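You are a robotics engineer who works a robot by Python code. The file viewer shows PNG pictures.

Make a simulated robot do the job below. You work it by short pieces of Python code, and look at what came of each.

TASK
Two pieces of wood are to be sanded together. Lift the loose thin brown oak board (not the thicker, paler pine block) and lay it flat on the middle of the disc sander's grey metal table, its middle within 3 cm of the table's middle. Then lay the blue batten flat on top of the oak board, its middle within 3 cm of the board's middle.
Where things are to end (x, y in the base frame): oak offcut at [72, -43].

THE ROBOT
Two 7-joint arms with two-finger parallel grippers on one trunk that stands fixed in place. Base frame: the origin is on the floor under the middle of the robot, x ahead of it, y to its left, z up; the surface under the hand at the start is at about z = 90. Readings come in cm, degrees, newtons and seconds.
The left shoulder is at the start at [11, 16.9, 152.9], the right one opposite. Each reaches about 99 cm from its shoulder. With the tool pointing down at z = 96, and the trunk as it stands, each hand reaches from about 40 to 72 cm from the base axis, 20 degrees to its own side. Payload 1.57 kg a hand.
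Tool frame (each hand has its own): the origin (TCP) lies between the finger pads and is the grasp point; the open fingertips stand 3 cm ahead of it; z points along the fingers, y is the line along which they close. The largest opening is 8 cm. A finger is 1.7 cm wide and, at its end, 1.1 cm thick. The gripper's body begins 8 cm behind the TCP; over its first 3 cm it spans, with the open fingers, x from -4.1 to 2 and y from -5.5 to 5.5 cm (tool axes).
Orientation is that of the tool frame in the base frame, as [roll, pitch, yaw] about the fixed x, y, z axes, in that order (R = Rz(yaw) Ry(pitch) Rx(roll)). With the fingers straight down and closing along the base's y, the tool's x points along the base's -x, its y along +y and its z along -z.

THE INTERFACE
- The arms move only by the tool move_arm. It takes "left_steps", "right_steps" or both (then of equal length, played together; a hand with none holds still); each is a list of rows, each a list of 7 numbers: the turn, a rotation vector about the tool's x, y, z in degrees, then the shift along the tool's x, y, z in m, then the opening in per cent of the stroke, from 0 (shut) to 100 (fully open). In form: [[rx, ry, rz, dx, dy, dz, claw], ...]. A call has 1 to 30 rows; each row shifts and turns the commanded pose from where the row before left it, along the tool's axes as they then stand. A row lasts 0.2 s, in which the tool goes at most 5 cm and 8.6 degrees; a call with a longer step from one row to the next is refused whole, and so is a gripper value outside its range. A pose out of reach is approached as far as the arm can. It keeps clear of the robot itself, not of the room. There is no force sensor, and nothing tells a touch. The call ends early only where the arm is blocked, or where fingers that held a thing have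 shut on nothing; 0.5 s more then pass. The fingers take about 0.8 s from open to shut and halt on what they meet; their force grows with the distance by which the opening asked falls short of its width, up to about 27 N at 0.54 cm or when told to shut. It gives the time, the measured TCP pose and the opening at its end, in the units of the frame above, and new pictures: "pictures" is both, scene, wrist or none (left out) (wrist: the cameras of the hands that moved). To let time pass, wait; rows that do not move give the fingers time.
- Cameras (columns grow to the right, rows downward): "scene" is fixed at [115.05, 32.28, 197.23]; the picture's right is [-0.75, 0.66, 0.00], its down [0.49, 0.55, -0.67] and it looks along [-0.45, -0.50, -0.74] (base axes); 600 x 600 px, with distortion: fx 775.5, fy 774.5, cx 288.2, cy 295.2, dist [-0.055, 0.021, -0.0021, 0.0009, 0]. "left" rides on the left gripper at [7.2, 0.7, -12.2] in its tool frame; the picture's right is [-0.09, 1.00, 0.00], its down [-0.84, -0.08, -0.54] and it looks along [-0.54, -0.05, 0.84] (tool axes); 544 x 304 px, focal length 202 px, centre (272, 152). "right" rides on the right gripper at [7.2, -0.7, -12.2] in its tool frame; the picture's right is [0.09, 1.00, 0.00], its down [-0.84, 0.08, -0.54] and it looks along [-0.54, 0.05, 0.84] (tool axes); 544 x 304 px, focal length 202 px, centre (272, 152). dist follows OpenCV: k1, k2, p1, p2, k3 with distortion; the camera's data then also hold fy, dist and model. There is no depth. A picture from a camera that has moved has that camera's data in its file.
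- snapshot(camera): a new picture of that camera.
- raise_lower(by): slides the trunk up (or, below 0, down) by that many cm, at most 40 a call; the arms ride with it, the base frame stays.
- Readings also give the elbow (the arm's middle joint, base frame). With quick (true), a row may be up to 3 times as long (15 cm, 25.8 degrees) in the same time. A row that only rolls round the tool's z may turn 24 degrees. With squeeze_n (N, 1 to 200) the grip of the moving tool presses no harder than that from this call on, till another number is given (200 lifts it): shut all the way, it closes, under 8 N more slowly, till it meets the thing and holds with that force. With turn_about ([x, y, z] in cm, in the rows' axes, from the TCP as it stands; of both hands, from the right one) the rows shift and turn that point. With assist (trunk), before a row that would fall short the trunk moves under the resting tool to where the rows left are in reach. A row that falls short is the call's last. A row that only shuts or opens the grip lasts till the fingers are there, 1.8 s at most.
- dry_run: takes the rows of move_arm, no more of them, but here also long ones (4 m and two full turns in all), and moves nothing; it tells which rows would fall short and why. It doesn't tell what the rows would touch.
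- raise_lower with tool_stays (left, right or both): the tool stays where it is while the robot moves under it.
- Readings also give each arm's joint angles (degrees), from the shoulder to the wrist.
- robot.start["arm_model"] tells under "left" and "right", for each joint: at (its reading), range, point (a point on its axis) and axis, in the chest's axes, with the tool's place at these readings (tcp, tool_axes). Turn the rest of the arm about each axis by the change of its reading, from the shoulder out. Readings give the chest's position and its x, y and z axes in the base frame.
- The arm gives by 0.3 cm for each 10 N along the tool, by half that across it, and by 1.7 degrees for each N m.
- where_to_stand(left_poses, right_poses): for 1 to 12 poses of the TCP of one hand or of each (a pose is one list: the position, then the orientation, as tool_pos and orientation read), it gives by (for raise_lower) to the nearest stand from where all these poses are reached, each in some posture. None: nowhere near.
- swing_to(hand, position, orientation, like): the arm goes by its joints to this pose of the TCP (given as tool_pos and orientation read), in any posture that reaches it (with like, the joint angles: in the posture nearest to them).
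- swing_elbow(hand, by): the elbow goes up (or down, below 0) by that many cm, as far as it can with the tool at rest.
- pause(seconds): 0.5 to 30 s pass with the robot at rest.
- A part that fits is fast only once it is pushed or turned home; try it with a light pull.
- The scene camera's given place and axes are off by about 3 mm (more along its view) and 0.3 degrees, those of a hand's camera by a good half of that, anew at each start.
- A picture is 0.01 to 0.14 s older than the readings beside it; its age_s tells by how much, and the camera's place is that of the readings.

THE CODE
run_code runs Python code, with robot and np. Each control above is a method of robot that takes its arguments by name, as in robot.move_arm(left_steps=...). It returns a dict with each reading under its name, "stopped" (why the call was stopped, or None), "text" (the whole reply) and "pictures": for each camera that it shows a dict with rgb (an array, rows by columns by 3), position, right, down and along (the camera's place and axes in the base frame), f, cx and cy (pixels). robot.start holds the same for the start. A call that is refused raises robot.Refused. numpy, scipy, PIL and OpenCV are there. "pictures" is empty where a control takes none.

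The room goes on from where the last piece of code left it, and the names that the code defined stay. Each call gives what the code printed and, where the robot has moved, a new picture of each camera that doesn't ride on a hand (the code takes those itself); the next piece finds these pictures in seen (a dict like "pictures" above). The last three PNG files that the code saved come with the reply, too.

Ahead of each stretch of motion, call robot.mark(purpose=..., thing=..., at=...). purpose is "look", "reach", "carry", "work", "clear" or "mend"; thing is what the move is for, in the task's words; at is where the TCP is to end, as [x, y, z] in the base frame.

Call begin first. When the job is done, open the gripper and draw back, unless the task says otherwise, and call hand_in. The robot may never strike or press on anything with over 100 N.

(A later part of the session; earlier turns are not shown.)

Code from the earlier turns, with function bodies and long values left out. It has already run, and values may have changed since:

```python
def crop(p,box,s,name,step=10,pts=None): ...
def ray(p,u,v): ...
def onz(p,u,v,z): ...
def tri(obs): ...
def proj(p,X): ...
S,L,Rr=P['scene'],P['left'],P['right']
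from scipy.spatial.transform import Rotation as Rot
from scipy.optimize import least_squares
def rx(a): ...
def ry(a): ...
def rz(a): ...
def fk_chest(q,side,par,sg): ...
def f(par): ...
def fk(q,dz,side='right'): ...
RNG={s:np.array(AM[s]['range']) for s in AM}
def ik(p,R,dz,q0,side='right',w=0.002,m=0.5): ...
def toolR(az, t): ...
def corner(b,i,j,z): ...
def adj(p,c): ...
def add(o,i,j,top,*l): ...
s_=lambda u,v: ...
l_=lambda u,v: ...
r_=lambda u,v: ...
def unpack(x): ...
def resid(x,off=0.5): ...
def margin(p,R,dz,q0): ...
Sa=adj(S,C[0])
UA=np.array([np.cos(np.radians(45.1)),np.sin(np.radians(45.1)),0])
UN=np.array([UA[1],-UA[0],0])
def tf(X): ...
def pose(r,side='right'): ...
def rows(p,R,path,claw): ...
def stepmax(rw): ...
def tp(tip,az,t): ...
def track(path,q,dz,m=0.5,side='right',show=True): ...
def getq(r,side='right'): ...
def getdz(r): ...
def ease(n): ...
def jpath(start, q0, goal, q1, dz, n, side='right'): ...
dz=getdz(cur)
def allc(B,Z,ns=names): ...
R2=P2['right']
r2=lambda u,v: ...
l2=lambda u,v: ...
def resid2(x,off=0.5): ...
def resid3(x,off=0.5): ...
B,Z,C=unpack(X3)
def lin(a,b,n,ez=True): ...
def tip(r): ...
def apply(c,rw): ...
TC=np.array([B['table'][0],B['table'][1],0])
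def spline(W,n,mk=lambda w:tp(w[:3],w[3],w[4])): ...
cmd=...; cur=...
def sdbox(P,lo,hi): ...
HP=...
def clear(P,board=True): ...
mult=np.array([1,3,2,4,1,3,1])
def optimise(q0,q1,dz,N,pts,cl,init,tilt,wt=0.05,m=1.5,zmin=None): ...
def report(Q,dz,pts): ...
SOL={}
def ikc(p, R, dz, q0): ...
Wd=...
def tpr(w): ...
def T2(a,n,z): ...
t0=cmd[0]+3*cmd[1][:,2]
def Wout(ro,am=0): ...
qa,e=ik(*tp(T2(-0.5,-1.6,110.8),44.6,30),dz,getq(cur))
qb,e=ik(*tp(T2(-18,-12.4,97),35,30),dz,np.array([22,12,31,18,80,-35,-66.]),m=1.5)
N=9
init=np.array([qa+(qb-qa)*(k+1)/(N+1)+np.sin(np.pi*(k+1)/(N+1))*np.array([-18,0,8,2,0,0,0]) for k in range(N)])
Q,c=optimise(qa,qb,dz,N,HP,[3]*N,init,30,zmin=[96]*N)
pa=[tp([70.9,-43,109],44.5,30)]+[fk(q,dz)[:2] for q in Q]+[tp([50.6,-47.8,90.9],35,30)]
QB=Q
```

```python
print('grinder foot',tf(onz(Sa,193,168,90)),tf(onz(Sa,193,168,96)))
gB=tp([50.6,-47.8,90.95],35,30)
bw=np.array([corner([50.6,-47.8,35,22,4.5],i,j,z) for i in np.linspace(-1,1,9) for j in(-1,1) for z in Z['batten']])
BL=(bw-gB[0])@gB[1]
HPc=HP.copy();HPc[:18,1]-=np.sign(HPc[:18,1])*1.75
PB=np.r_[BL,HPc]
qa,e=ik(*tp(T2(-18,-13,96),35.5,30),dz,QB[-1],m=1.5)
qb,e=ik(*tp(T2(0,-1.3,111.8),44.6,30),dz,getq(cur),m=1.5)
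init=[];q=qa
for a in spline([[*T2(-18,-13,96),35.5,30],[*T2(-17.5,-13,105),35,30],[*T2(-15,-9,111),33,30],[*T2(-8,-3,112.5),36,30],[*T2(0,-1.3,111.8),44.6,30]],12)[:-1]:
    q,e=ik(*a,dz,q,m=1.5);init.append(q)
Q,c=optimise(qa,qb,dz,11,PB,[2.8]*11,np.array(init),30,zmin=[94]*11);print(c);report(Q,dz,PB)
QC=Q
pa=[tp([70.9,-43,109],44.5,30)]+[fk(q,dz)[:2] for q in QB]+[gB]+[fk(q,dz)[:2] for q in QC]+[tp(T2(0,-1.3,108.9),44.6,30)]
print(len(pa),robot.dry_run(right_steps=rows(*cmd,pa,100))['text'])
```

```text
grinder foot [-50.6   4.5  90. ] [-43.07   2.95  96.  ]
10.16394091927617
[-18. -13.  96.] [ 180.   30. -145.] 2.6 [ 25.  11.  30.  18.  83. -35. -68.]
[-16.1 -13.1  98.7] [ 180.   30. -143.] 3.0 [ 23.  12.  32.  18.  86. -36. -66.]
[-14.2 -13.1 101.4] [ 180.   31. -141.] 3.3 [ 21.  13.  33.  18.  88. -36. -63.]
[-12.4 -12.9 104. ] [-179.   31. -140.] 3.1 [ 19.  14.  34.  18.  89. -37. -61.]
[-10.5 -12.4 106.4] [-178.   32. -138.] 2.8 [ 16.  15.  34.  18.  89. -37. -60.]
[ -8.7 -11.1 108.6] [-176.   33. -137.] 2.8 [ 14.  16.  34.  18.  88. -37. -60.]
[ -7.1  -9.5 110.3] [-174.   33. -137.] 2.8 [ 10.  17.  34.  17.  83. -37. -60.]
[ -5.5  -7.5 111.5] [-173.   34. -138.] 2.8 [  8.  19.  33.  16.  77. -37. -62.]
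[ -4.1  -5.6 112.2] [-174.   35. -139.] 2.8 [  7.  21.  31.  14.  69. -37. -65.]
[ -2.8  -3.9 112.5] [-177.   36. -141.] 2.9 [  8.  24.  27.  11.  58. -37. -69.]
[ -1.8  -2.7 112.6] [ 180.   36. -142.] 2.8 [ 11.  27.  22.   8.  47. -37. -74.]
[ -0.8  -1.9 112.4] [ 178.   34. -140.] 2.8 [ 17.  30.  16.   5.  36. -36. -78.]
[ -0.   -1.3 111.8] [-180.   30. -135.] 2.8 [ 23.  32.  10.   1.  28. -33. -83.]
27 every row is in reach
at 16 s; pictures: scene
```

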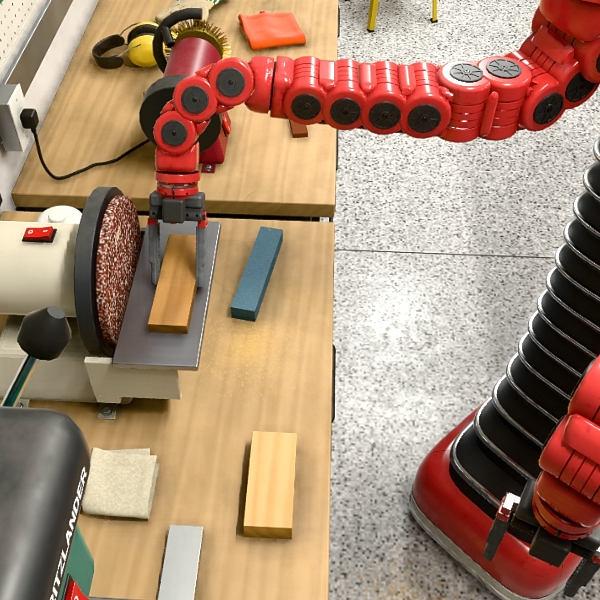

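```python
pa=[tp(T2(0,-1.25,107.8),44.6,30),tp(T2(-0.2,-1.35,109.6),44.6,30),tp(T2(-1.3,-1.5,110.9),43,30.8)]+[fk(q,dz)[:2] for q in QB[1:-1]]+[fk((QB[-2]+QB[-1]*2)/3,dz)[:2],fk(QB[-1],dz)[:2]]
rw=rows(*cmd,pa,100);print(stepmax(rw))
d=robot.dry_run(right_steps=rows(*cmd,pa+[gB],100))['text'];print(d)
if d.startswith('every'):
    robot.mark(purpose='clear',thing='oak board',at=[float(v) for v in cmd[0]])
    cur=robot.move_arm(right_steps=[[0,0,0,0,0,0,100]]);print(cur['right_gripper_width'],tip(cur),getq(cur))
    P7={c:robot.snapshot(camera=c)['pictures'][c] for c in ('right','scene')};cur7=cur
    d=robot.dry_run(right_steps=rows(*cmd,pa+[gB],100))['text'];print(d)
    if d.startswith('every') and cur['right_gripper_width']>7.7:
        robot.mark(purpose='reach',thing='blue batten',at=[float(v) for v in gB[0]])
        cur=robot.move_arm(right_steps=rw,pictures='both');cmd=apply(cmd,rw);print(cur['text'],tip(cur),cmd[0])
        P8=cur['pictures'];cur8=cur
        crop(P8['right'],(0,0,544,304),2,'a.png',step=50,pts=proj(adj(P8['right'],C[2]),allc(B,Z,['table','batten','pine']))-.5)
```

```text
(np.float64(4.8), np.float64(3.5))
every row is in reach
7.99 [ 71.17 -42.71 106.67] [ 17.9  30.4  13.4   1.4  29.6 -31.6 -86. ]
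every row is in reach
time: 21.3
left_tool_pos: [72.02, 24.47, 117.26]
left_orientation: [179.9, -0.3, -159.8]
left_gripper_width: 7.98
left_joint angles: [7.5, 36.8, -0.2, -2.4, 0.2, -33.6, 13.0]
left_elbow: [52.52, 22.24, 143.79]
right_tool_pos: [49.17, -48.25, 99.67]
right_orientation: [-179.6, 30.1, -144.9]
right_gripper_width: 7.99
right_joint angles: [28.4, 11.4, 29.4, 19.1, 82.6, -35.2, -65.3]
right_elbow: [22.96, -44.79, 117.33]
right joints allow a turn about the tool's z of: [240.0, -100.0]
trunk travel left (down, up): [-79.2, 9.8]
chest position: [0.34, -0.15, 139.35]
chest axes: [[1.0, 0.0, -0.0028], [0.0, 1.0, 0.0007], [0.0028, -0.0007, 1.0]] [ 50.41 -47.4   97.07] [ 49.36 -48.6   99.6 ]
at 21 s; pictures: scene, a.png
```

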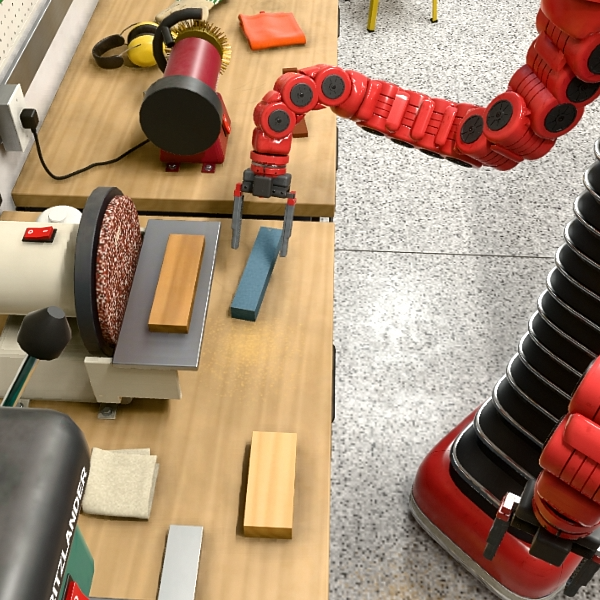

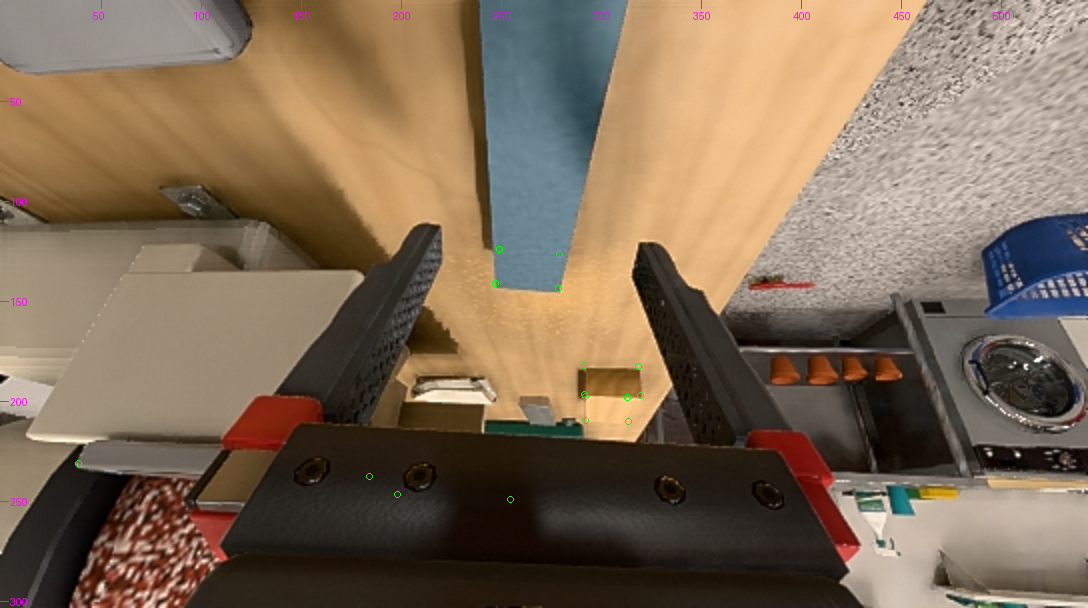

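```python
R8=adj(P8['right'],C[2])
E=np.array([onz(R8,u+.5,v+.5,92.8) for u,v in [(239.5,2),(247,143),(279.5,145.5),(313,2)]]);print(E)
a=(E[0]+E[3])/2;b=(E[1]+E[2])/2;u=(b-a)/np.linalg.norm(b-a);print(np.degrees(np.arctan2(u[1],u[0])),b-11*u,np.linalg.norm(E[1]-E[2]))
crop(P8['scene'],(100,205,300,385),5,'b.png',pts=proj(adj(P8['scene'],C[0]),allc(B,Z,['table','batten']))-.5)
```

```text
[[ 46.44 -53.4   92.8 ]
 [ 61.28 -43.09  92.8 ]
 [ 58.62 -39.28  92.8 ]
 [ 43.46 -49.93  92.8 ]]
34.9244700067954 [ 50.93 -47.49  92.8 ] 4.652184559418255
at 21 s; pictures: b.png
```

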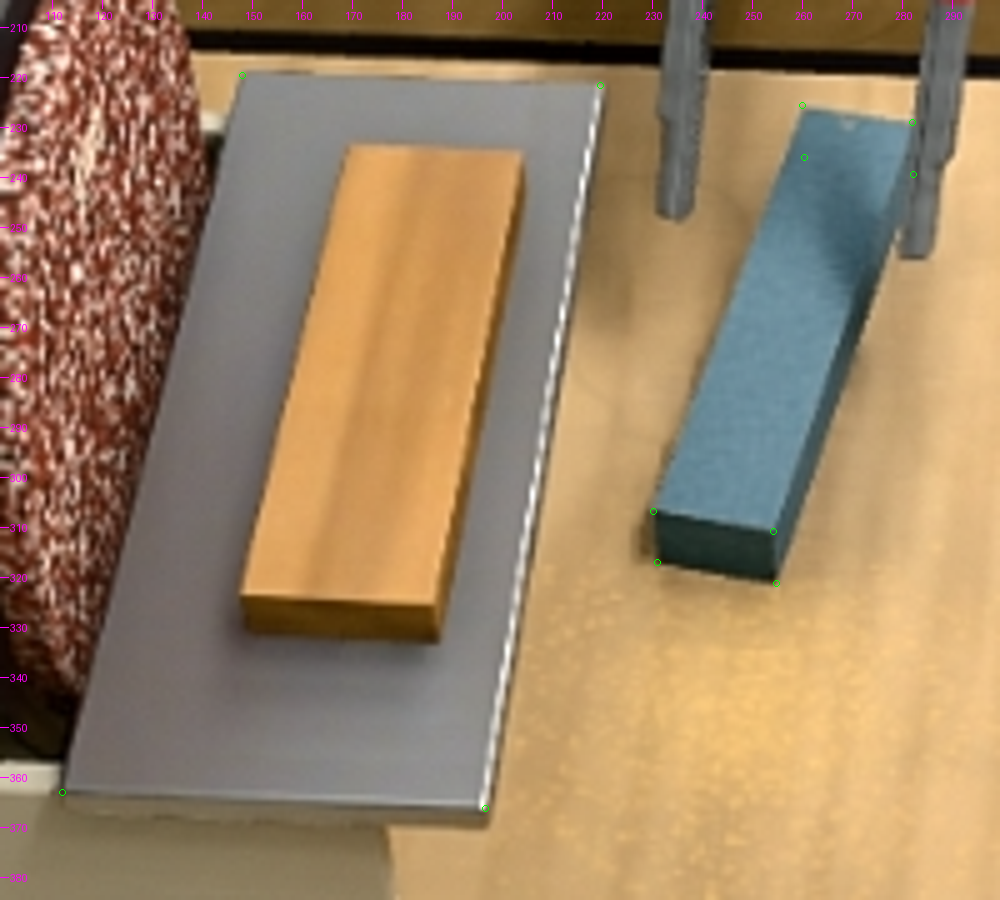

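```python
Sa=adj(S,C[0])
E=np.array([onz(Sa,u+.5,v+.5,107.9) for u,v in [(168.5,233.2),(204.3,235),(186.7,325.5),(147.5,323.7)]]);BC=E.mean(0);u=E[2]+E[3]-E[0]-E[1];BAZ=np.degrees(np.arctan2(u[1],u[0]));print(BC,tf(BC),BAZ)
gB=tp([50.75,-47.8,90.9],35,30)
rw=rows(*cmd,lin(cmd,gB,4),100)
d=robot.dry_run(right_steps=rw)['text'];print(d)
if d.startswith('every'):
    cur=robot.move_arm(right_steps=rw);cmd=apply(cmd,rw);print(tip(cur),cur['right_orientation'],cur['stopped'])
    if np.linalg.norm(tip(cur)-[50.7,-47.7,90.9])<0.7:
        cur=robot.move_arm(right_steps=[[0,0,0,0,0,0,0]],pictures='both');print(cur['text'],tip(cur))
        P9=cur['pictures'];cur9=cur
        crop(P9['right'],(100,0,444,250),3,'a.png',step=20,pts=proj(adj(P9['right'],C[2]),allc(B,Z,['batten','pine']))-.5)
```

```text
[ 70.91 -43.02 107.9 ] [ -0.32  -1.33 107.9 ] 44.33677512697046
every row is in reach
[ 51.3  -47.87  93.2 ] [-175.9, 31.0, -142.7] stopped in row 4 (right hand): the arm was blocked; the commanded pose is now the measured one
at 23 s; pictures: scene
```

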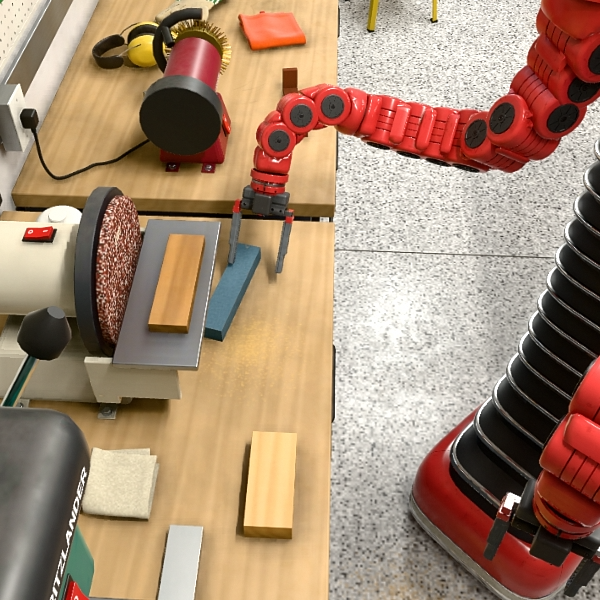

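```python
print(cur['text']);print(np.array(rw)*[1,1,1,100,100,100,1])
P9={c:robot.snapshot(camera=c)['pictures'][c] for c in ('right','scene')};cur9=cur
crop(P9['right'],(0,0,544,304),2,'a.png',step=50,pts=proj(adj(P9['right'],C[2]),allc(B,Z,['batten','pine']))-.5)
crop(P9['scene'],(170,160,330,360),5,'b.png')
crop(P9['scene'],(100,0,600,300),2,'c.png',step=50)
print(fk(getq(cur),dz)[2].round(1))
```

```text
time: 23.4
left_tool_pos: [71.99, 24.49, 117.24]
left_orientation: [179.9, -0.3, -159.8]
left_gripper_width: 7.98
left_joint angles: [7.5, 36.9, -0.2, -2.5, 0.2, -33.6, 13.0]
left_elbow: [52.52, 22.24, 143.79]
right_tool_pos: [49.94, -48.63, 95.76]
right_orientation: [-175.9, 31.0, -142.7]
right_gripper_width: 7.99
right_joint angles: [28.0, 10.2, 27.5, 18.3, 78.9, -32.8, -71.1]
right_elbow: [22.57, -43.9, 114.73]
right joints allow a turn about the tool's z of: [250.0, -100.0]
trunk travel left (down, up): [-79.5, 9.5]
chest position: [0.31, -0.1, 139.33]
chest axes: [[1.0, 0.0, -0.0026], [0.0, 1.0, 0.0003], [0.0026, -0.0003, 1.0]]
stopped in row 4 (right hand): the arm was blocked; the commanded pose is now the measured one
[[ -0.    -0.    -0.     0.6   -0.03   1.08 100.  ]
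 [ -0.    -0.    -0.     0.88  -0.04   1.58 100.  ]
 [ -0.    -0.    -0.     0.88  -0.04   1.58 100.  ]
 [ -0.    -0.    -0.     0.6   -0.03   1.08 100.  ]]
[[ 11.1 -16.9 148. ]
 [ 11.1 -16.9 139.5]
 [ 12.  -17.3 133.9]
 [ 13.8 -18.3 128.5]
 [ 16.4 -19.7 123.5]
 [ 17.4 -23.2 119.1]
 [ 16.7 -28.2 116.2]
 [ 17.4 -33.7 114.5]
 [ 19.4 -39.  113.9]
 [ 22.6 -43.7 114.7]
 [ 26.5 -47.4 116.7]
 [ 30.3 -50.8 118.6]
 [ 35.4 -53.4 117.7]
 [ 40.  -54.  114.3]
 [ 42.7 -52.5 109.2]
 [ 49.7 -48.4  95.9]]
at 23 s; pictures: a.png, b.png, c.png
```

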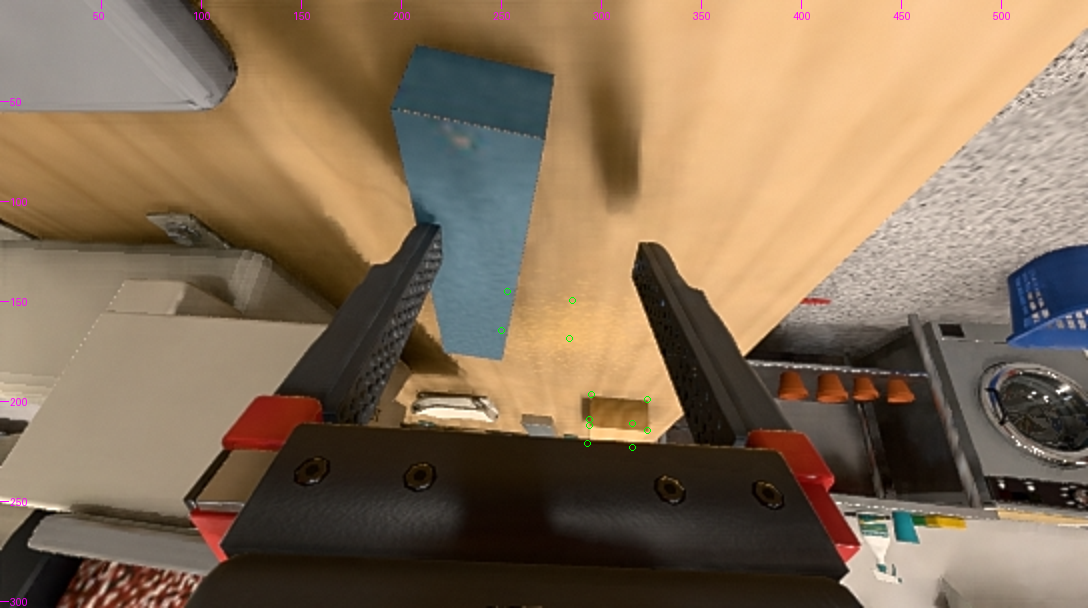

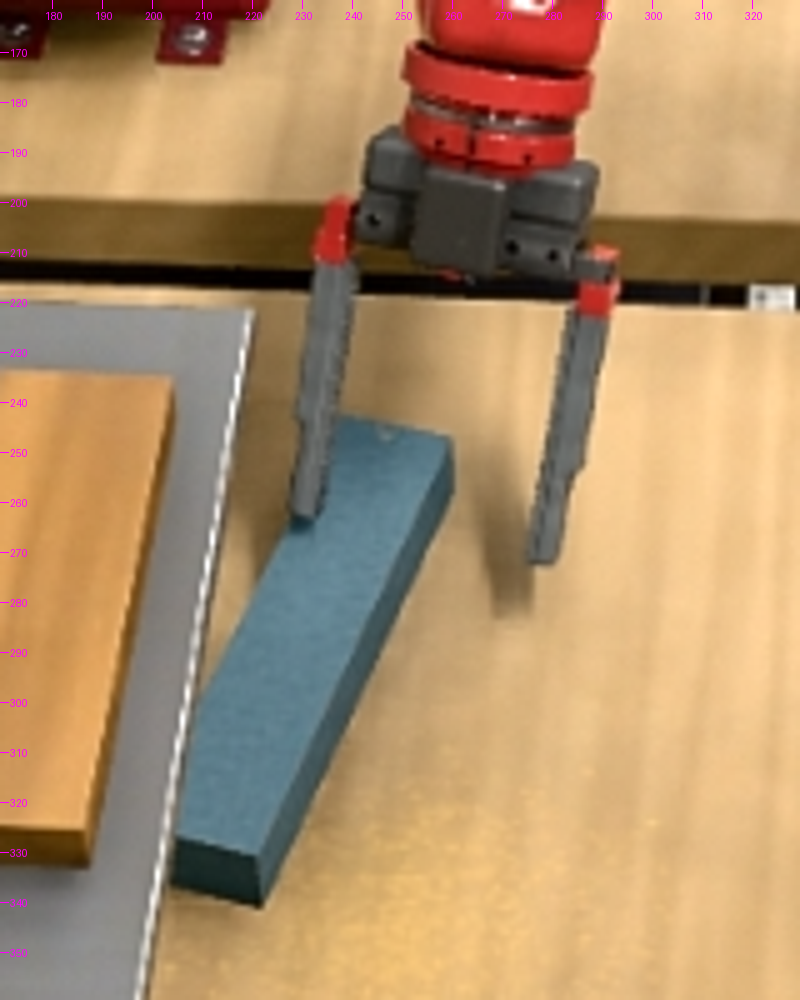

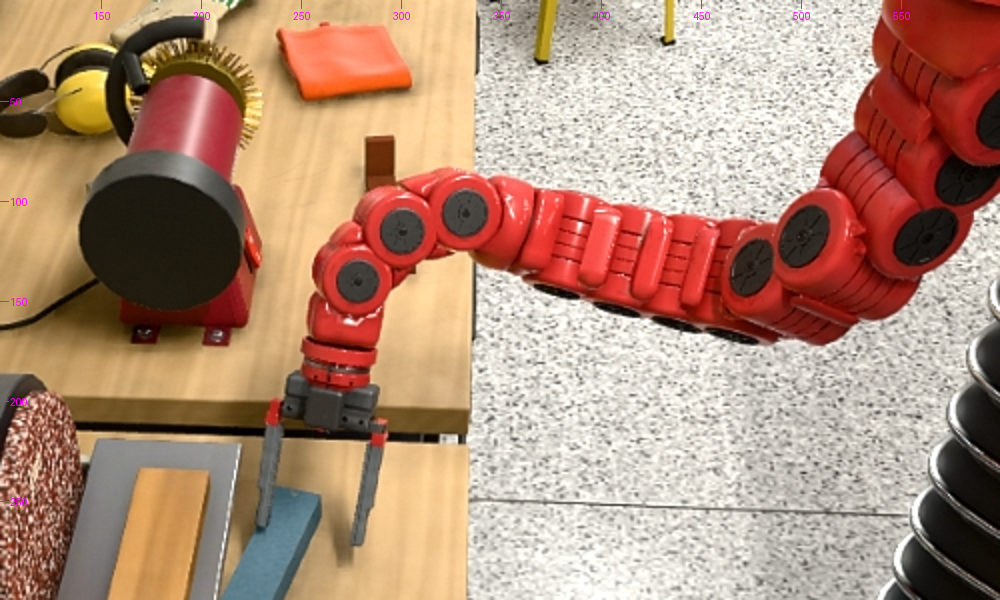

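```python
R9=adj(P9['right'],C[2])
for u,v,z in [(260,246.7,92.8),(220.7,330.5,92.8),(222,341,89.9),(237,242.3,92.8)]:
    X=onz(Sa,u+.5,v+.5,z);print('S',X,tf(X))
for u,v,z in [(194.5,53.5,92.8),(272,68.5,92.8),(250.5,179,92.8),(221,175.5,92.8),(207.5,21.5,89.9),(276,36.5,89.9)]:
    X=onz(R9,u+.5,v+.5,z);print('R',X,tf(X))
for nm,obs in {'cheek low front':[(R8,180,136),(adj(R2,C[2]),14,136.5),(adj(Rr,C[2]),253,105)],'tin':[(R8,125,22),(R9,117,37)]}.items():
    X,e=tri([(p,u+.5,v+.5) for p,u,v in obs]);print(nm,tf(X),e)
print('tin',[tf(onz(adj(Rr,C[2]),u,v,92)) for u,v in[(202,46),(224,70),(196,97),(174,76)]])
print('near cheek',[tf(tri([(Sa,*a),(adj(L,C[1]),*b)])[0]) for a,b in [((180,399),(113,132))]])
crop(P9['right'],(0,90,300,304),4,'a.png',step=20)
crop(P8['right'],(0,90,300,304),4,'b.png',step=20)
crop(S,(70,340,220,430),7,'c.png')
```

```text
S [ 46.83 -51.36  92.8 ] [-23.21 -12.5   92.8 ]
S [ 65.66 -40.13  92.8 ] [-1.97 -7.09 92.8 ]
S [ 65.65 -40.09  89.9 ] [-1.95 -7.13 89.9 ]
S [ 49.32 -55.3   92.8 ] [-24.25  -7.95  92.8 ]
R [ 49.37 -55.17  92.8 ] [-24.13  -8.01  92.8 ]
R [ 46.98 -51.29  92.8 ] [-23.06 -12.45  92.8 ]
R [ 65.79 -39.93  92.8 ] [-1.74 -7.14 92.8 ]
R [ 68.54 -43.69  92.8 ] [-2.46 -2.54 92.8 ]
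R [ 49.24 -55.17  89.9 ] [-24.21  -8.1   89.9 ]
R [ 46.96 -51.35  89.9 ] [-23.12 -12.42  89.9 ]
cheek low front [-14.81  -2.8   96.2 ] [np.float64(0.14), np.float64(0.09), np.float64(0.19)]
tin [-21.97   1.03  88.02] [np.float64(0.16), np.float64(0.16)]
tin [array([-30.01,  -1.86,  92.  ]), array([-23.94,  -1.88,  92.  ]), array([-24.07,   7.52,  92.  ]), array([-30.17,   7.48,  92.  ])]
near cheek [array([14.78, -2.5 , 95.86])]
at 23 s; pictures: a.png, b.png, c.png
```

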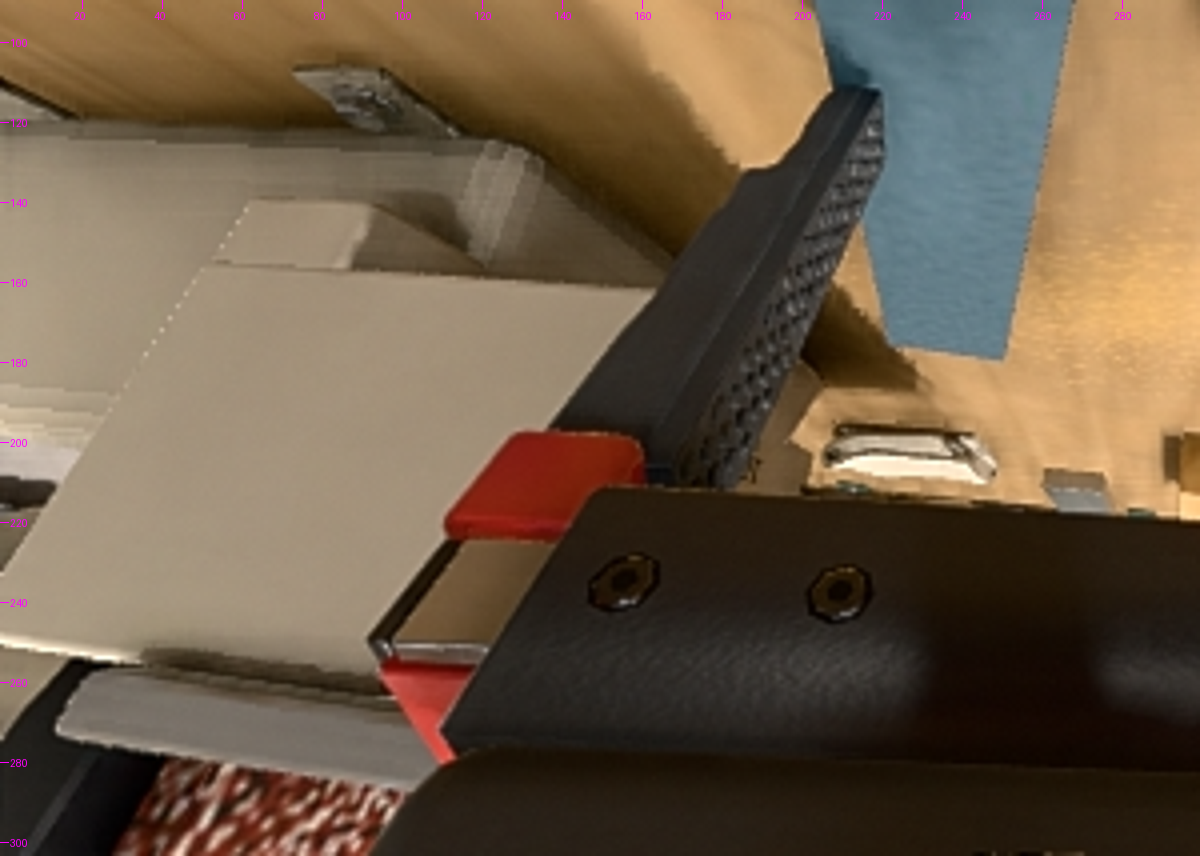

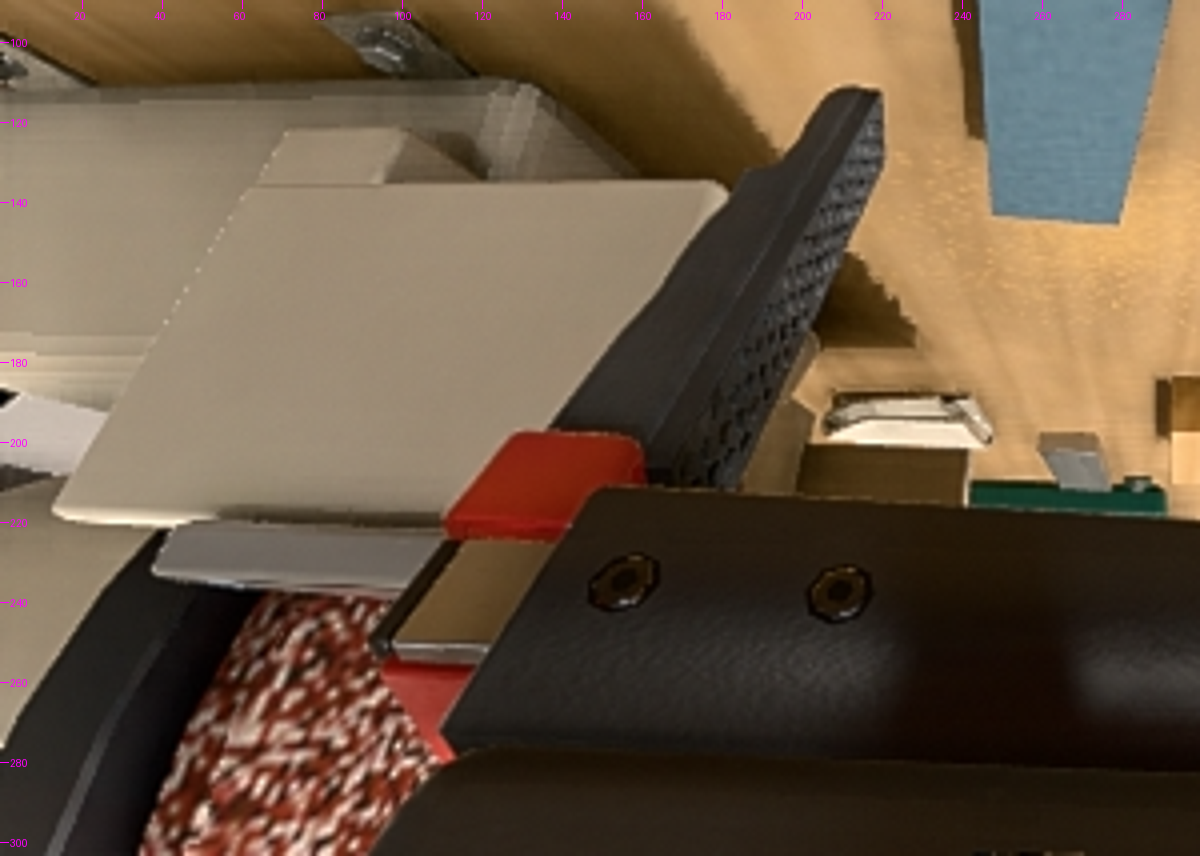

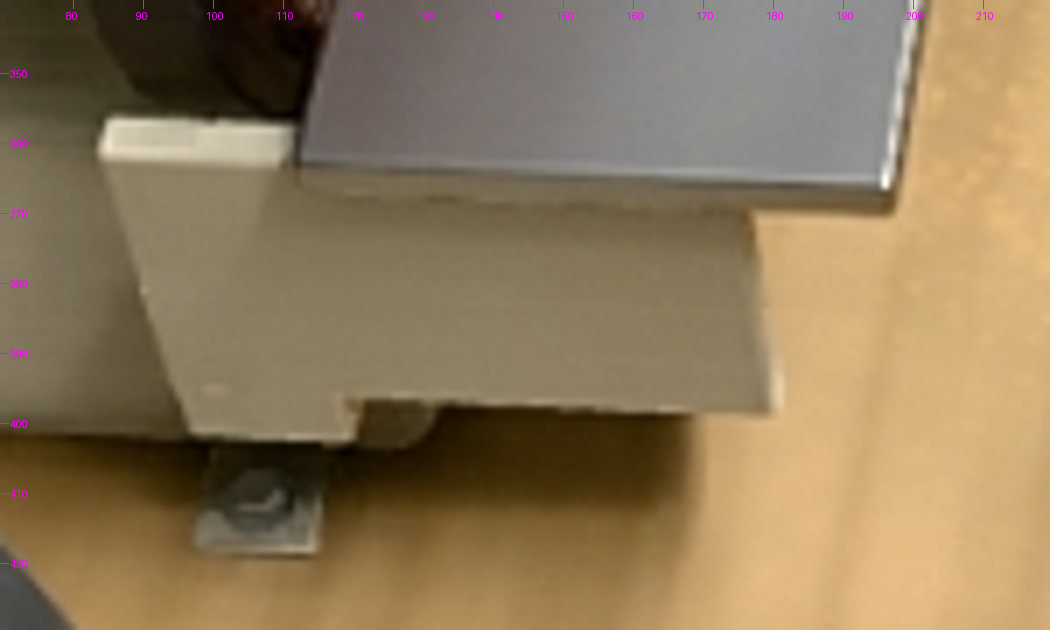

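```python
def boxpts(lo,hi,st=0.7):
    g=[np.linspace(a,b,max(2,int(np.ceil((b-a)/st))+1)) for a,b in zip(lo,hi)]
    Pp=np.array(np.meshgrid(*g)).reshape(3,-1).T
    return Pp[(np.isclose(Pp,lo)|np.isclose(Pp,hi)).any(1)]
def hand(w,st=0.7):
    a=np.linspace(0,2*np.pi,int(24/st),endpoint=False)
    return np.vstack([boxpts([-.9,w/2,-8],[.9,w/2+1.5,3],st),boxpts([-.9,-w/2-1.5,-8],[.9,-w/2,3],st),boxpts([-2,-5.5,-12.5],[2,5.5,-8],st),boxpts([-4.1,-2.2,-12.5],[-2,2.2,-8],st),
       boxpts([6,-2.8,-16],[10,1.4,-10.8],st)]+[np.c_[r*np.cos(a),r*np.sin(a),a*0+z] for z,r in [(-13,4),(-14,4),(-15,4),(-16,4.5),(-17,5),(-19,5),(-21,5),(-23,5)]])
BOX={'plate':([-15.8,-6.35,104.6],[15.8,6.4,106]),'cheek':([-14.9,-2.9,95.9],[-13,10,105.5]),'tin':([-30.5,-2,89],[-23.5,7.6,92.5]),'disc':([-15,7.2,95],[15,12,125]),'board':([-10.3,-4.4,106],[9.8,1.8,107.9])}
def clear(P,board=True):
    T=tf(P);return np.min([sdbox(T,*BOX[k]) for k in BOX],0)
def clear_by(P):
    T=tf(P);return {k:round(float(sdbox(T,*BOX[k]).min()),1) for k in BOX}
NB=np.array(T2(-13.0,-7.55,0));NAZ=30.9;NU=np.array([np.cos(np.radians(NAZ)),np.sin(np.radians(NAZ)),0]);print(NB)
H=hand(7.4)
for t in (30,35,38,40):
    for off in (0,1):
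        g=tp(NB-off*NU+[0,0,91],NAZ,t);Pw=g[0]+H@g[1].T
        g2=tp(NB-(off+3.3*np.tan(np.radians(t)))*NU+[0,0,94.3],NAZ,t)
        q,e=ik(*g,dz,getq(cur),m=1.5)
        print(t,off,clear_by(Pw),clear(g2[0]+H@g2[1].T).min().round(1),round(e,1),q.round(),'cam z',Pw[H[:,0]>5.5][:,2].min().round(1))
p,R=pose(cur);print(clear_by(p+hand(8)@R.T),tf(tip(cur)),(tip(cur)-NB)@NU,np.cross(NU,tip(cur)-NB)[2])
```

```text
[ 57.55 -47.62   0.  ]
30 0 {'plate': 0.7, 'cheek': 1.0, 'tin': 6.6, 'disc': 9.9, 'board': 6.3} 1.0 0.0 [ 21.  14.  22.  14.  62. -32. -72.] cam z 98.0
30 1 {'plate': 1.5, 'cheek': 1.8, 'tin': 5.8, 'disc': 10.2, 'board': 7.2} 1.8 0.0 [ 22.  14.  23.  14.  63. -32. -73.] cam z 98.0
35 0 {'plate': 1.8, 'cheek': 1.4, 'tin': 6.1, 'disc': 10.0, 'board': 7.3} 1.4 0.0 [ 24.  14.  22.  13.  66. -31. -75.] cam z 96.6
35 1 {'plate': 2.6, 'cheek': 2.2, 'tin': 5.4, 'disc': 10.2, 'board': 8.2} 2.2 0.0 [ 25.  14.  22.  13.  67. -31. -76.] cam z 96.6
38 0 {'plate': 2.4, 'cheek': 1.6, 'tin': 5.8, 'disc': 10.0, 'board': 7.9} 1.6 0.0 [ 26.  14.  21.  13.  69. -31. -77.] cam z 95.7
38 1 {'plate': 3.2, 'cheek': 2.4, 'tin': 5.1, 'disc': 10.3, 'board': 8.8} 2.4 0.0 [ 27.  13.  21.  13.  69. -31. -78.] cam z 95.7
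40 0 {'plate': 2.8, 'cheek': 1.7, 'tin': 5.6, 'disc': 10.0, 'board': 8.3} 1.7 0.0 [ 27.  13.  21.  13.  70. -31. -79.] cam z 95.1
40 1 {'plate': 3.6, 'cheek': 2.5, 'tin': 5.0, 'disc': 10.3, 'board': 9.2} 2.6 0.0 [ 28.  13.  21.  13.  71. -31. -80.] cam z 95.1
{'plate': 6.0, 'cheek': 4.8, 'tin': 6.1, 'disc': 13.8, 'board': 11.6} [-17.59 -11.8   93.2 ] -5.49396777073134 2.9979408318747045
at 23 s; pictures: none, as the robot has not moved
```

```python
TL=36;OFF=0.7
gB=tp(NB-OFF*NU+[0,0,91],NAZ,TL)
preB=tp(NB-(OFF+4.2*np.tan(np.radians(TL)))*NU+[0,0,95.2],NAZ,TL)
cmd=pose(cur)
mid=lin(cmd,preB,4)
pa=[(cmd[0]+[0,0,1.4],cmd[1])]+[(p+np.array([0,0,h]),R) for (p,R),h in zip(mid,(1.7,1.3,0.6,0))]
for p,R in pa: Pw=p+hand(8)@R.T;print(clear_by(Pw),Pw[:,2].min().round(1))
rw=rows(*cmd,pa,[100,100,93,93,93]);print(stepmax(rw))
d=robot.dry_run(right_steps=rows(*cmd,pa+[gB],100))['text'];print(d)
if d.startswith('every'):
    robot.mark(purpose='mend',thing='blue batten',at=[float(v) for v in preB[0]])
    cur=robot.move_arm(right_steps=rw,pictures='both');cmd=apply(cmd,rw);print(cur['text'],tip(cur),cmd[0])
    P10=cur['pictures'];cur10=cur
    B['batten']=np.array([NB[0],NB[1],NAZ,22,4.5])
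    crop(P10['right'],(0,0,544,304),2,'a.png',step=50,pts=proj(adj(P10['right'],C[2]),allc(B,Z,['batten','pine']))-.5)
    crop(P10['scene'],(170,160,330,360),5,'b.png',pts=proj(Sa,allc(B,Z,['batten']))-.5)
```

```text
{'plate': 6.0, 'cheek': 4.5, 'tin': 6.5, 'disc': 13.8, 'board': 11.6} 93.8
{'plate': 5.6, 'cheek': 3.9, 'tin': 6.3, 'disc': 13.1, 'board': 11.2} 94.6
{'plate': 5.1, 'cheek': 3.1, 'tin': 6.0, 'disc': 12.1, 'board': 10.8} 94.8
{'plate': 4.7, 'cheek': 2.6, 'tin': 5.6, 'disc': 11.1, 'board': 10.5} 94.8
{'plate': 4.5, 'cheek': 2.3, 'tin': 5.4, 'disc': 10.4, 'board': 10.3} 94.7
(np.float64(2.2), np.float64(1.4))
every row is in reach
time: 24.9
left_tool_pos: [72.05, 24.47, 117.29]
left_orientation: [179.8, -0.3, -159.8]
left_gripper_width: 7.98
left_joint angles: [7.5, 36.9, -0.2, -2.5, 0.2, -33.6, 13.0]
left_elbow: [52.7, 22.37, 143.99]
right_tool_pos: [52.89, -50.62, 97.69]
right_orientation: [178.6, 35.8, -150.2]
right_gripper_width: 7.41
right_joint angles: [26.2, 13.6, 25.8, 14.5, 75.1, -33.7, -73.0]
right_elbow: [25.75, -45.16, 116.03]
right joints allow a turn about the tool's z of: [250.0, -100.0]
trunk travel left (down, up): [-79.5, 9.5]
chest position: [0.39, -0.16, 139.34]
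chest axes: [[1.0, 0.0, -0.0032], [0.0, 1.0, 0.0008], [0.0032, -0.0008, 1.0]] [ 54.38 -49.68  95.26] [ 52.82 -50.45  97.63]
at 25 s; pictures: scene, a.png, b.png
```

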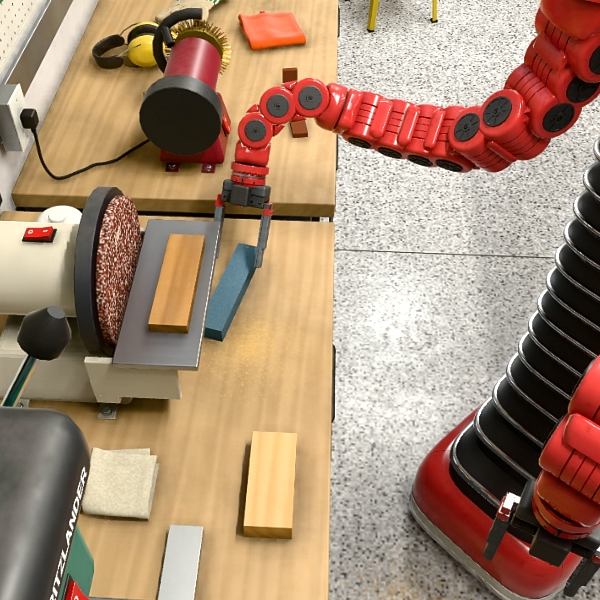

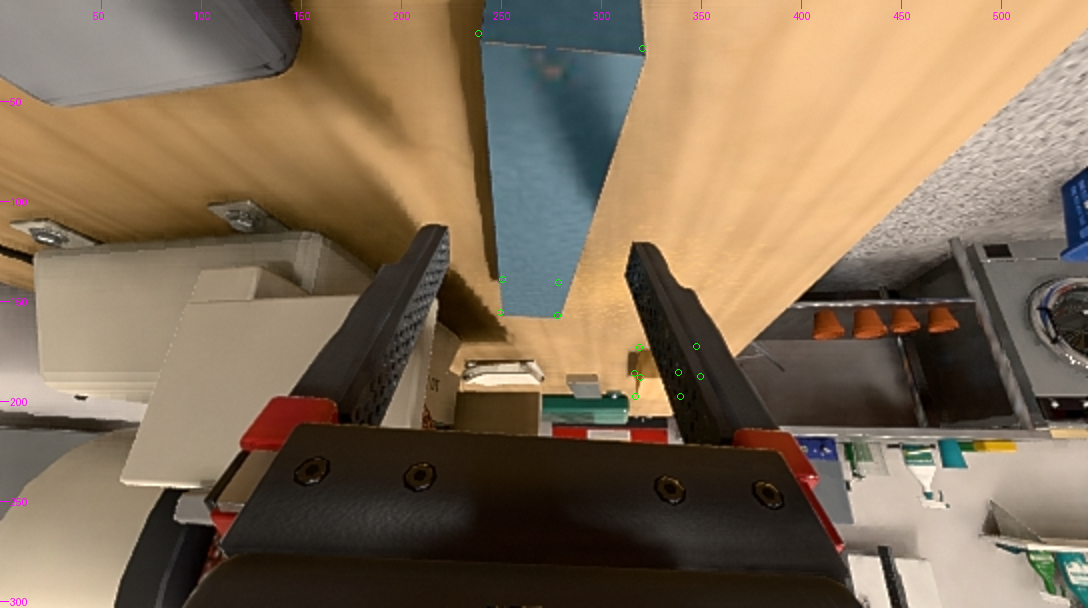

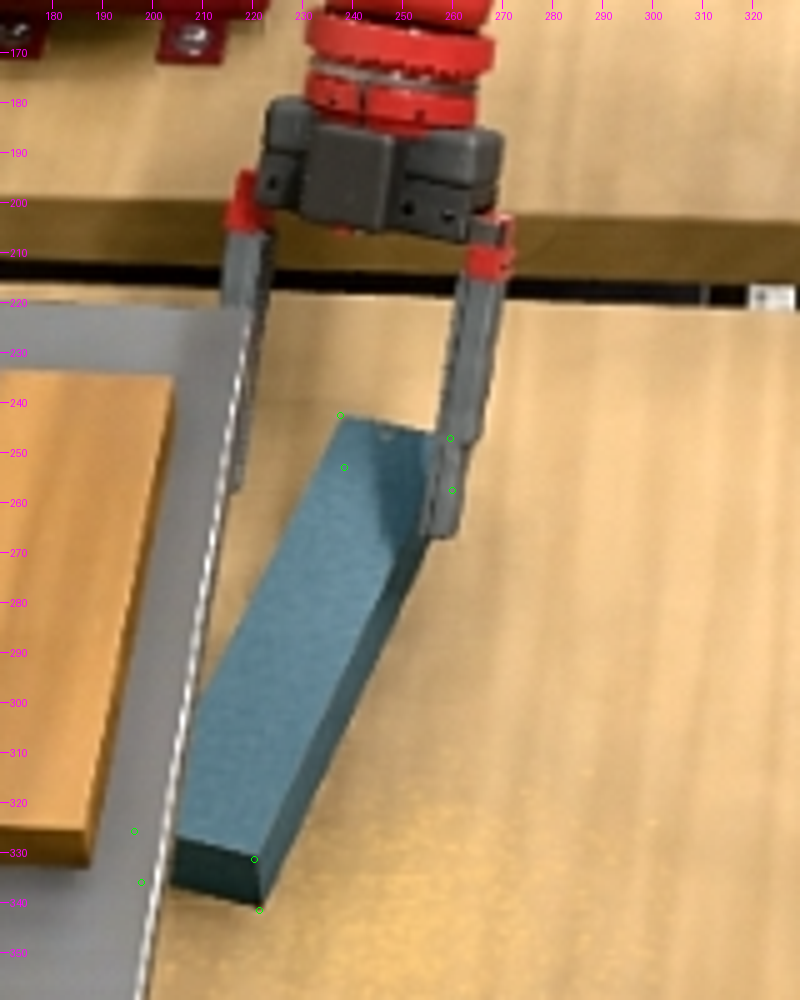

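```python
R10=adj(P10['right'],C[2])
E=np.array([onz(R10,u+.5,v+.5,92.85) for u,v in [(239.7,19.7),(250.5,157),(279.5,158.5),(322.3,27)]]);print(E,E.mean(0))
u=E[1]+E[2]-E[0]-E[3];print(np.degrees(np.arctan2(u[1],u[0])))
cmd=(pose(cur)[0]*.5+cmd[0]*.5,pose(cur)[1])
NB2=np.append((E.mean(0)[:2]+NB[:2])/2,0)
gB=tp(NB2-OFF*NU+[0,0,91],NAZ,TL)
rw=rows(*cmd,lin(cmd,gB,5),93)
d=robot.dry_run(right_steps=rw)['text'];print(d,clear_by(gB[0]+H@gB[1].T))
if d.startswith('every') and np.linalg.norm(NB2-NB)<0.4:
    robot.mark(purpose='reach',thing='blue batten',at=[float(v) for v in gB[0]])
    cur=robot.move_arm(right_steps=rw,pictures='both');cmd=apply(cmd,rw);print(cur['text'],tip(cur),cmd[0])
    P11=cur['pictures'];cur11=cur
    crop(P11['right'],(0,0,544,304),2,'a.png',step=50,pts=proj(adj(P11['right'],C[2]),allc(B,Z,['batten','pine']))-.5)
```

```text
[[ 49.32 -55.1   92.85]
 [ 68.37 -43.62  92.85]
 [ 66.03 -39.69  92.85]
 [ 46.98 -51.2   92.85]] [ 57.67 -47.4   92.85]
31.101368506238636
every row is in reach {'plate': 2.4, 'cheek': 1.9, 'tin': 5.6, 'disc': 10.2, 'board': 8.0}
time: 26.3
left_tool_pos: [72.04, 24.48, 117.3]
left_orientation: [179.8, -0.3, -159.8]
left_gripper_width: 7.98
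left_joint angles: [7.5, 36.9, -0.2, -2.5, 0.2, -33.6, 13.0]
left_elbow: [52.7, 22.37, 143.99]
right_tool_pos: [55.49, -48.67, 93.34]
right_orientation: [-179.7, 35.7, -148.9]
right_gripper_width: 7.41
right_joint angles: [23.5, 13.0, 23.1, 13.5, 70.2, -31.0, -75.8]
right_elbow: [27.56, -43.05, 113.66]
right joints allow a turn about the tool's z of: [300.0, -90.0]
trunk travel left (down, up): [-79.5, 9.5]
chest position: [0.38, -0.15, 139.34]
chest axes: [[1.0, 0.0, -0.0032], [0.0, 1.0, 0.0007], [0.0032, -0.0007, 1.0]] [ 57.   -47.78  90.9 ] [ 55.5  -48.77  93.43]
at 26 s; pictures: scene, a.png
```

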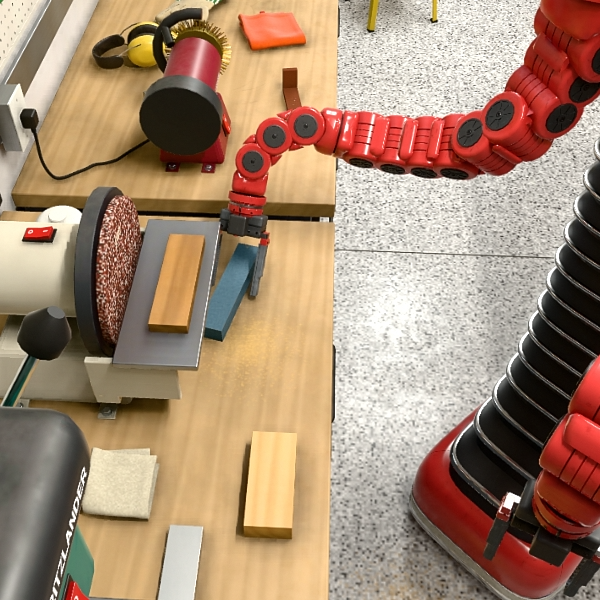

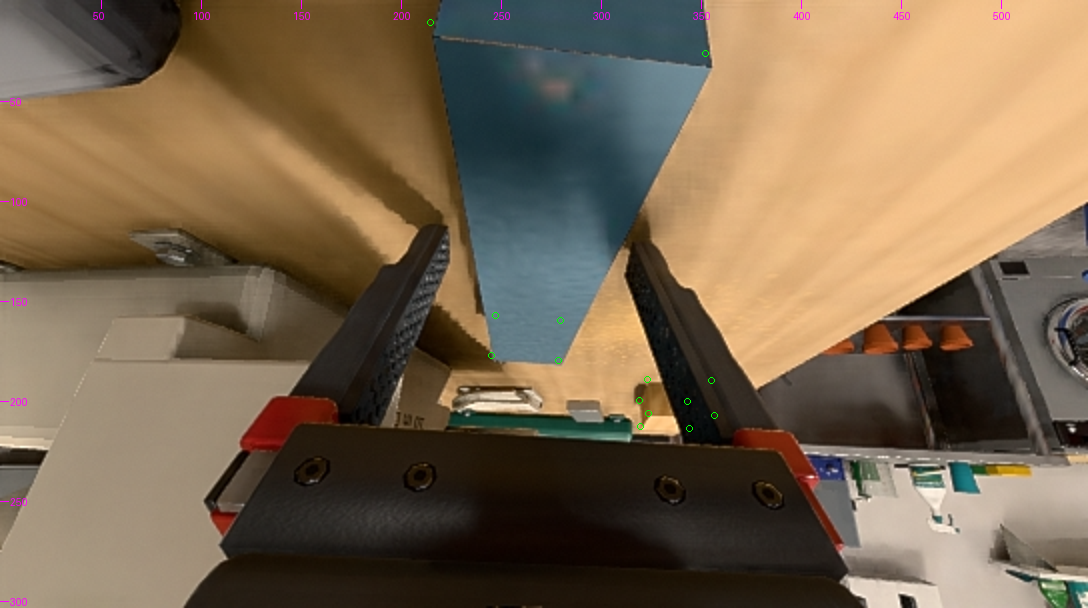

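```python
cur=robot.move_arm(right_steps=[[0,0,0,0,0,0,0]],pictures='wrist');print(cur['text'],tip(cur))
P12=cur['pictures'];cur12=cur
crop(P12['right'],(180,0,390,200),5,'a.png',step=10)
pg,Rg=pose(cur)
bw=boxpts([-11,-2.25,89.95],[11,2.25,92.95],1.1)@rz(np.radians(31)).T+[57.65,-47.42,0]
BL=(bw-pg)@Rg
PB=np.r_[BL,hand(4.5,1.5)]
def TA(a,n,z,az,t=35.7,ro=0): return [*T2(a,n,z),az,t,ro]
t0=tf(cmd[0]+3*cmd[1][:,2]);print(t0)
endA=tf(BC)[0]-0.7; endN=tf(BC)[1]+0.1
def Wb(ro,dn=0):
    return [TA(*t0,NAZ,36),TA(-14.2,-8.6,93,33),TA(-14,-11.5,97.5,40),TA(-12,-13+dn,104,45,35.7,ro*.3),TA(-9,-11.3+dn,109.5,45,36,ro),TA(-5.5,-6.5,112.6,43,38,ro),TA(-2.6,-2.8,112.8,42.5,37.5,ro*.3),TA(endA,endN,111.8,BAZ)]
fin=tpr(TA(endA,endN,108.85,BAZ))
for ro in (0,-4,4):
    pa=spline(Wb(ro),16,tpr)
    print(ro,[float(clear(p+PB@R.T).min().round(1)) for p,R in pa],robot.dry_run(right_steps=rows(*cmd,pa+[fin],0))['text'])
q=track(spline(Wb(0),16,tpr),getq(cur),dz,m=1)
```

```text
time: 27.7
left_tool_pos: [72.03, 24.49, 117.3]
left_orientation: [179.9, -0.3, -159.8]
left_gripper_width: 7.98
left_joint angles: [7.5, 36.9, -0.2, -2.5, 0.2, -33.6, 13.0]
left_elbow: [52.7, 22.37, 143.99]
right_tool_pos: [55.52, -48.69, 93.32]
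right_orientation: [-179.9, 36.0, -148.9]
right_gripper_width: 4.44
right_joint angles: [23.5, 13.1, 23.1, 13.4, 70.1, -31.0, -76.0]
right_elbow: [27.73, -43.21, 113.94]
right joints allow a turn about the tool's z of: [300.0, -90.0]
trunk travel left (down, up): [-79.5, 9.5]
chest position: [0.37, -0.14, 139.35]
chest axes: [[1.0, 0.0, -0.0031], [0.0, 1.0, 0.0007], [0.0031, -0.0007, 1.0]] [ 57.03 -47.78  90.89]
[-13.56  -7.75  91.  ]
0 [2.1, 2.2, 2.9, 2.9, 2.1, 2.6, 2.9, 2.6, 2.9, 3.0, 3.5, 3.6, 3.7, 3.8, 3.5, 2.9] right hand would fall short: row 10, 11 (row 10: joint 3, 6 at its end (1 is at the shoulder); short by 2.0 cm and 0.0 degrees; another posture of the arm reaches the last pose; with assist the robot looks for a place from which the rows are in reach)
-4 [2.1, 2.2, 2.9, 2.9, 2.1, 2.6, 2.9, 2.6, 3.1, 3.2, 3.6, 3.8, 3.7, 3.7, 3.5, 2.9] every row is in reach
4 [2.1, 2.2, 2.9, 2.9, 2.1, 2.5, 2.9, 2.6, 2.7, 2.9, 3.3, 3.4, 3.6, 3.7, 3.5, 2.9] right hand would fall short: row 9, 10, 11, 12 (row 9: joint 3, 6 at its end (1 is at the shoulder); short by 2.9 cm and 1.0 degrees; another posture of the arm reaches the last pose; with assist the robot looks for a place from which the rows are in reach)
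[ 56.4 -47.8  92.1] [-14.   -8.2  92.1] 0.0 [ 24.  13.  24.  14.  71. -32. -76.]
[ 55.7 -47.6  93.6] [-14.3  -8.9  93.6] 0.0 [ 24.  13.  25.  14.  73. -33. -76.]
[ 54.8 -46.8  95.2] [-14.4 -10.1  95.2] 0.0 [ 25.  13.  26.  15.  76. -34. -75.]
[ 54.1 -45.8  97. ] [-14.1 -11.3  97. ] 0.0 [ 25.  13.  27.  16.  79. -35. -74.]
[ 54.1 -44.8  99.2] [-13.4 -12.   99.2] 0.0 [ 25.  14.  28.  17.  82. -36. -73.]
[ 54.2 -43.8 101.7] [-12.7 -12.6 101.7] 0.0 [ 24.  14.  28.  17.  84. -37. -71.]
[ 54.4 -43.  104.1] [-12.  -13.  104.1] 0.0 [ 20.  15.  32.  17.  88. -38. -70.]
[ 55.4 -42.5 106.6] [-10.9 -12.7 106.6] 0.5 [ 15.  15.  35.  16.  92. -38. -69.]
[ 57.1 -42.2 108.9] [ -9.4 -11.7 108.9] 1.3 [ 13.  16.  35.  16.  91. -38. -66.]
[ 59.  -42.3 110.6] [ -8.2 -10.3 110.6] 1.9 [ 10.  17.  35.  15.  88. -38. -67.]
[ 61.3 -42.7 112. ] [ -6.8  -8.4 112. ] 2.2 [  6.  19.  35.  13.  81. -38. -70.]
[ 63.6 -43.1 112.6] [ -5.5  -6.5 112.6] 0.0 [ -5.  29.  35.   4.  42. -38. -93.]
[ 65.8 -43.4 112.7] [ -4.2  -4.7 112.7] 0.0 [  1.  30.  30.   4.  40. -37. -90.]
[ 67.8 -43.6 112.8] [ -2.9  -3.1 112.8] 0.0 [  7.  30.  25.   4.  39. -36. -88.]
[ 69.3 -43.6 112.5] [ -1.8  -2.  112.5] 0.0 [ 13.  31.  20.   3.  37. -35. -87.]
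[ 70.5 -43.6 111.8] [ -1.   -1.2 111.8] 0.0 [ 22.  31.  13.   2.  35. -34. -86.]
at 28 s; pictures: scene, a.png
```

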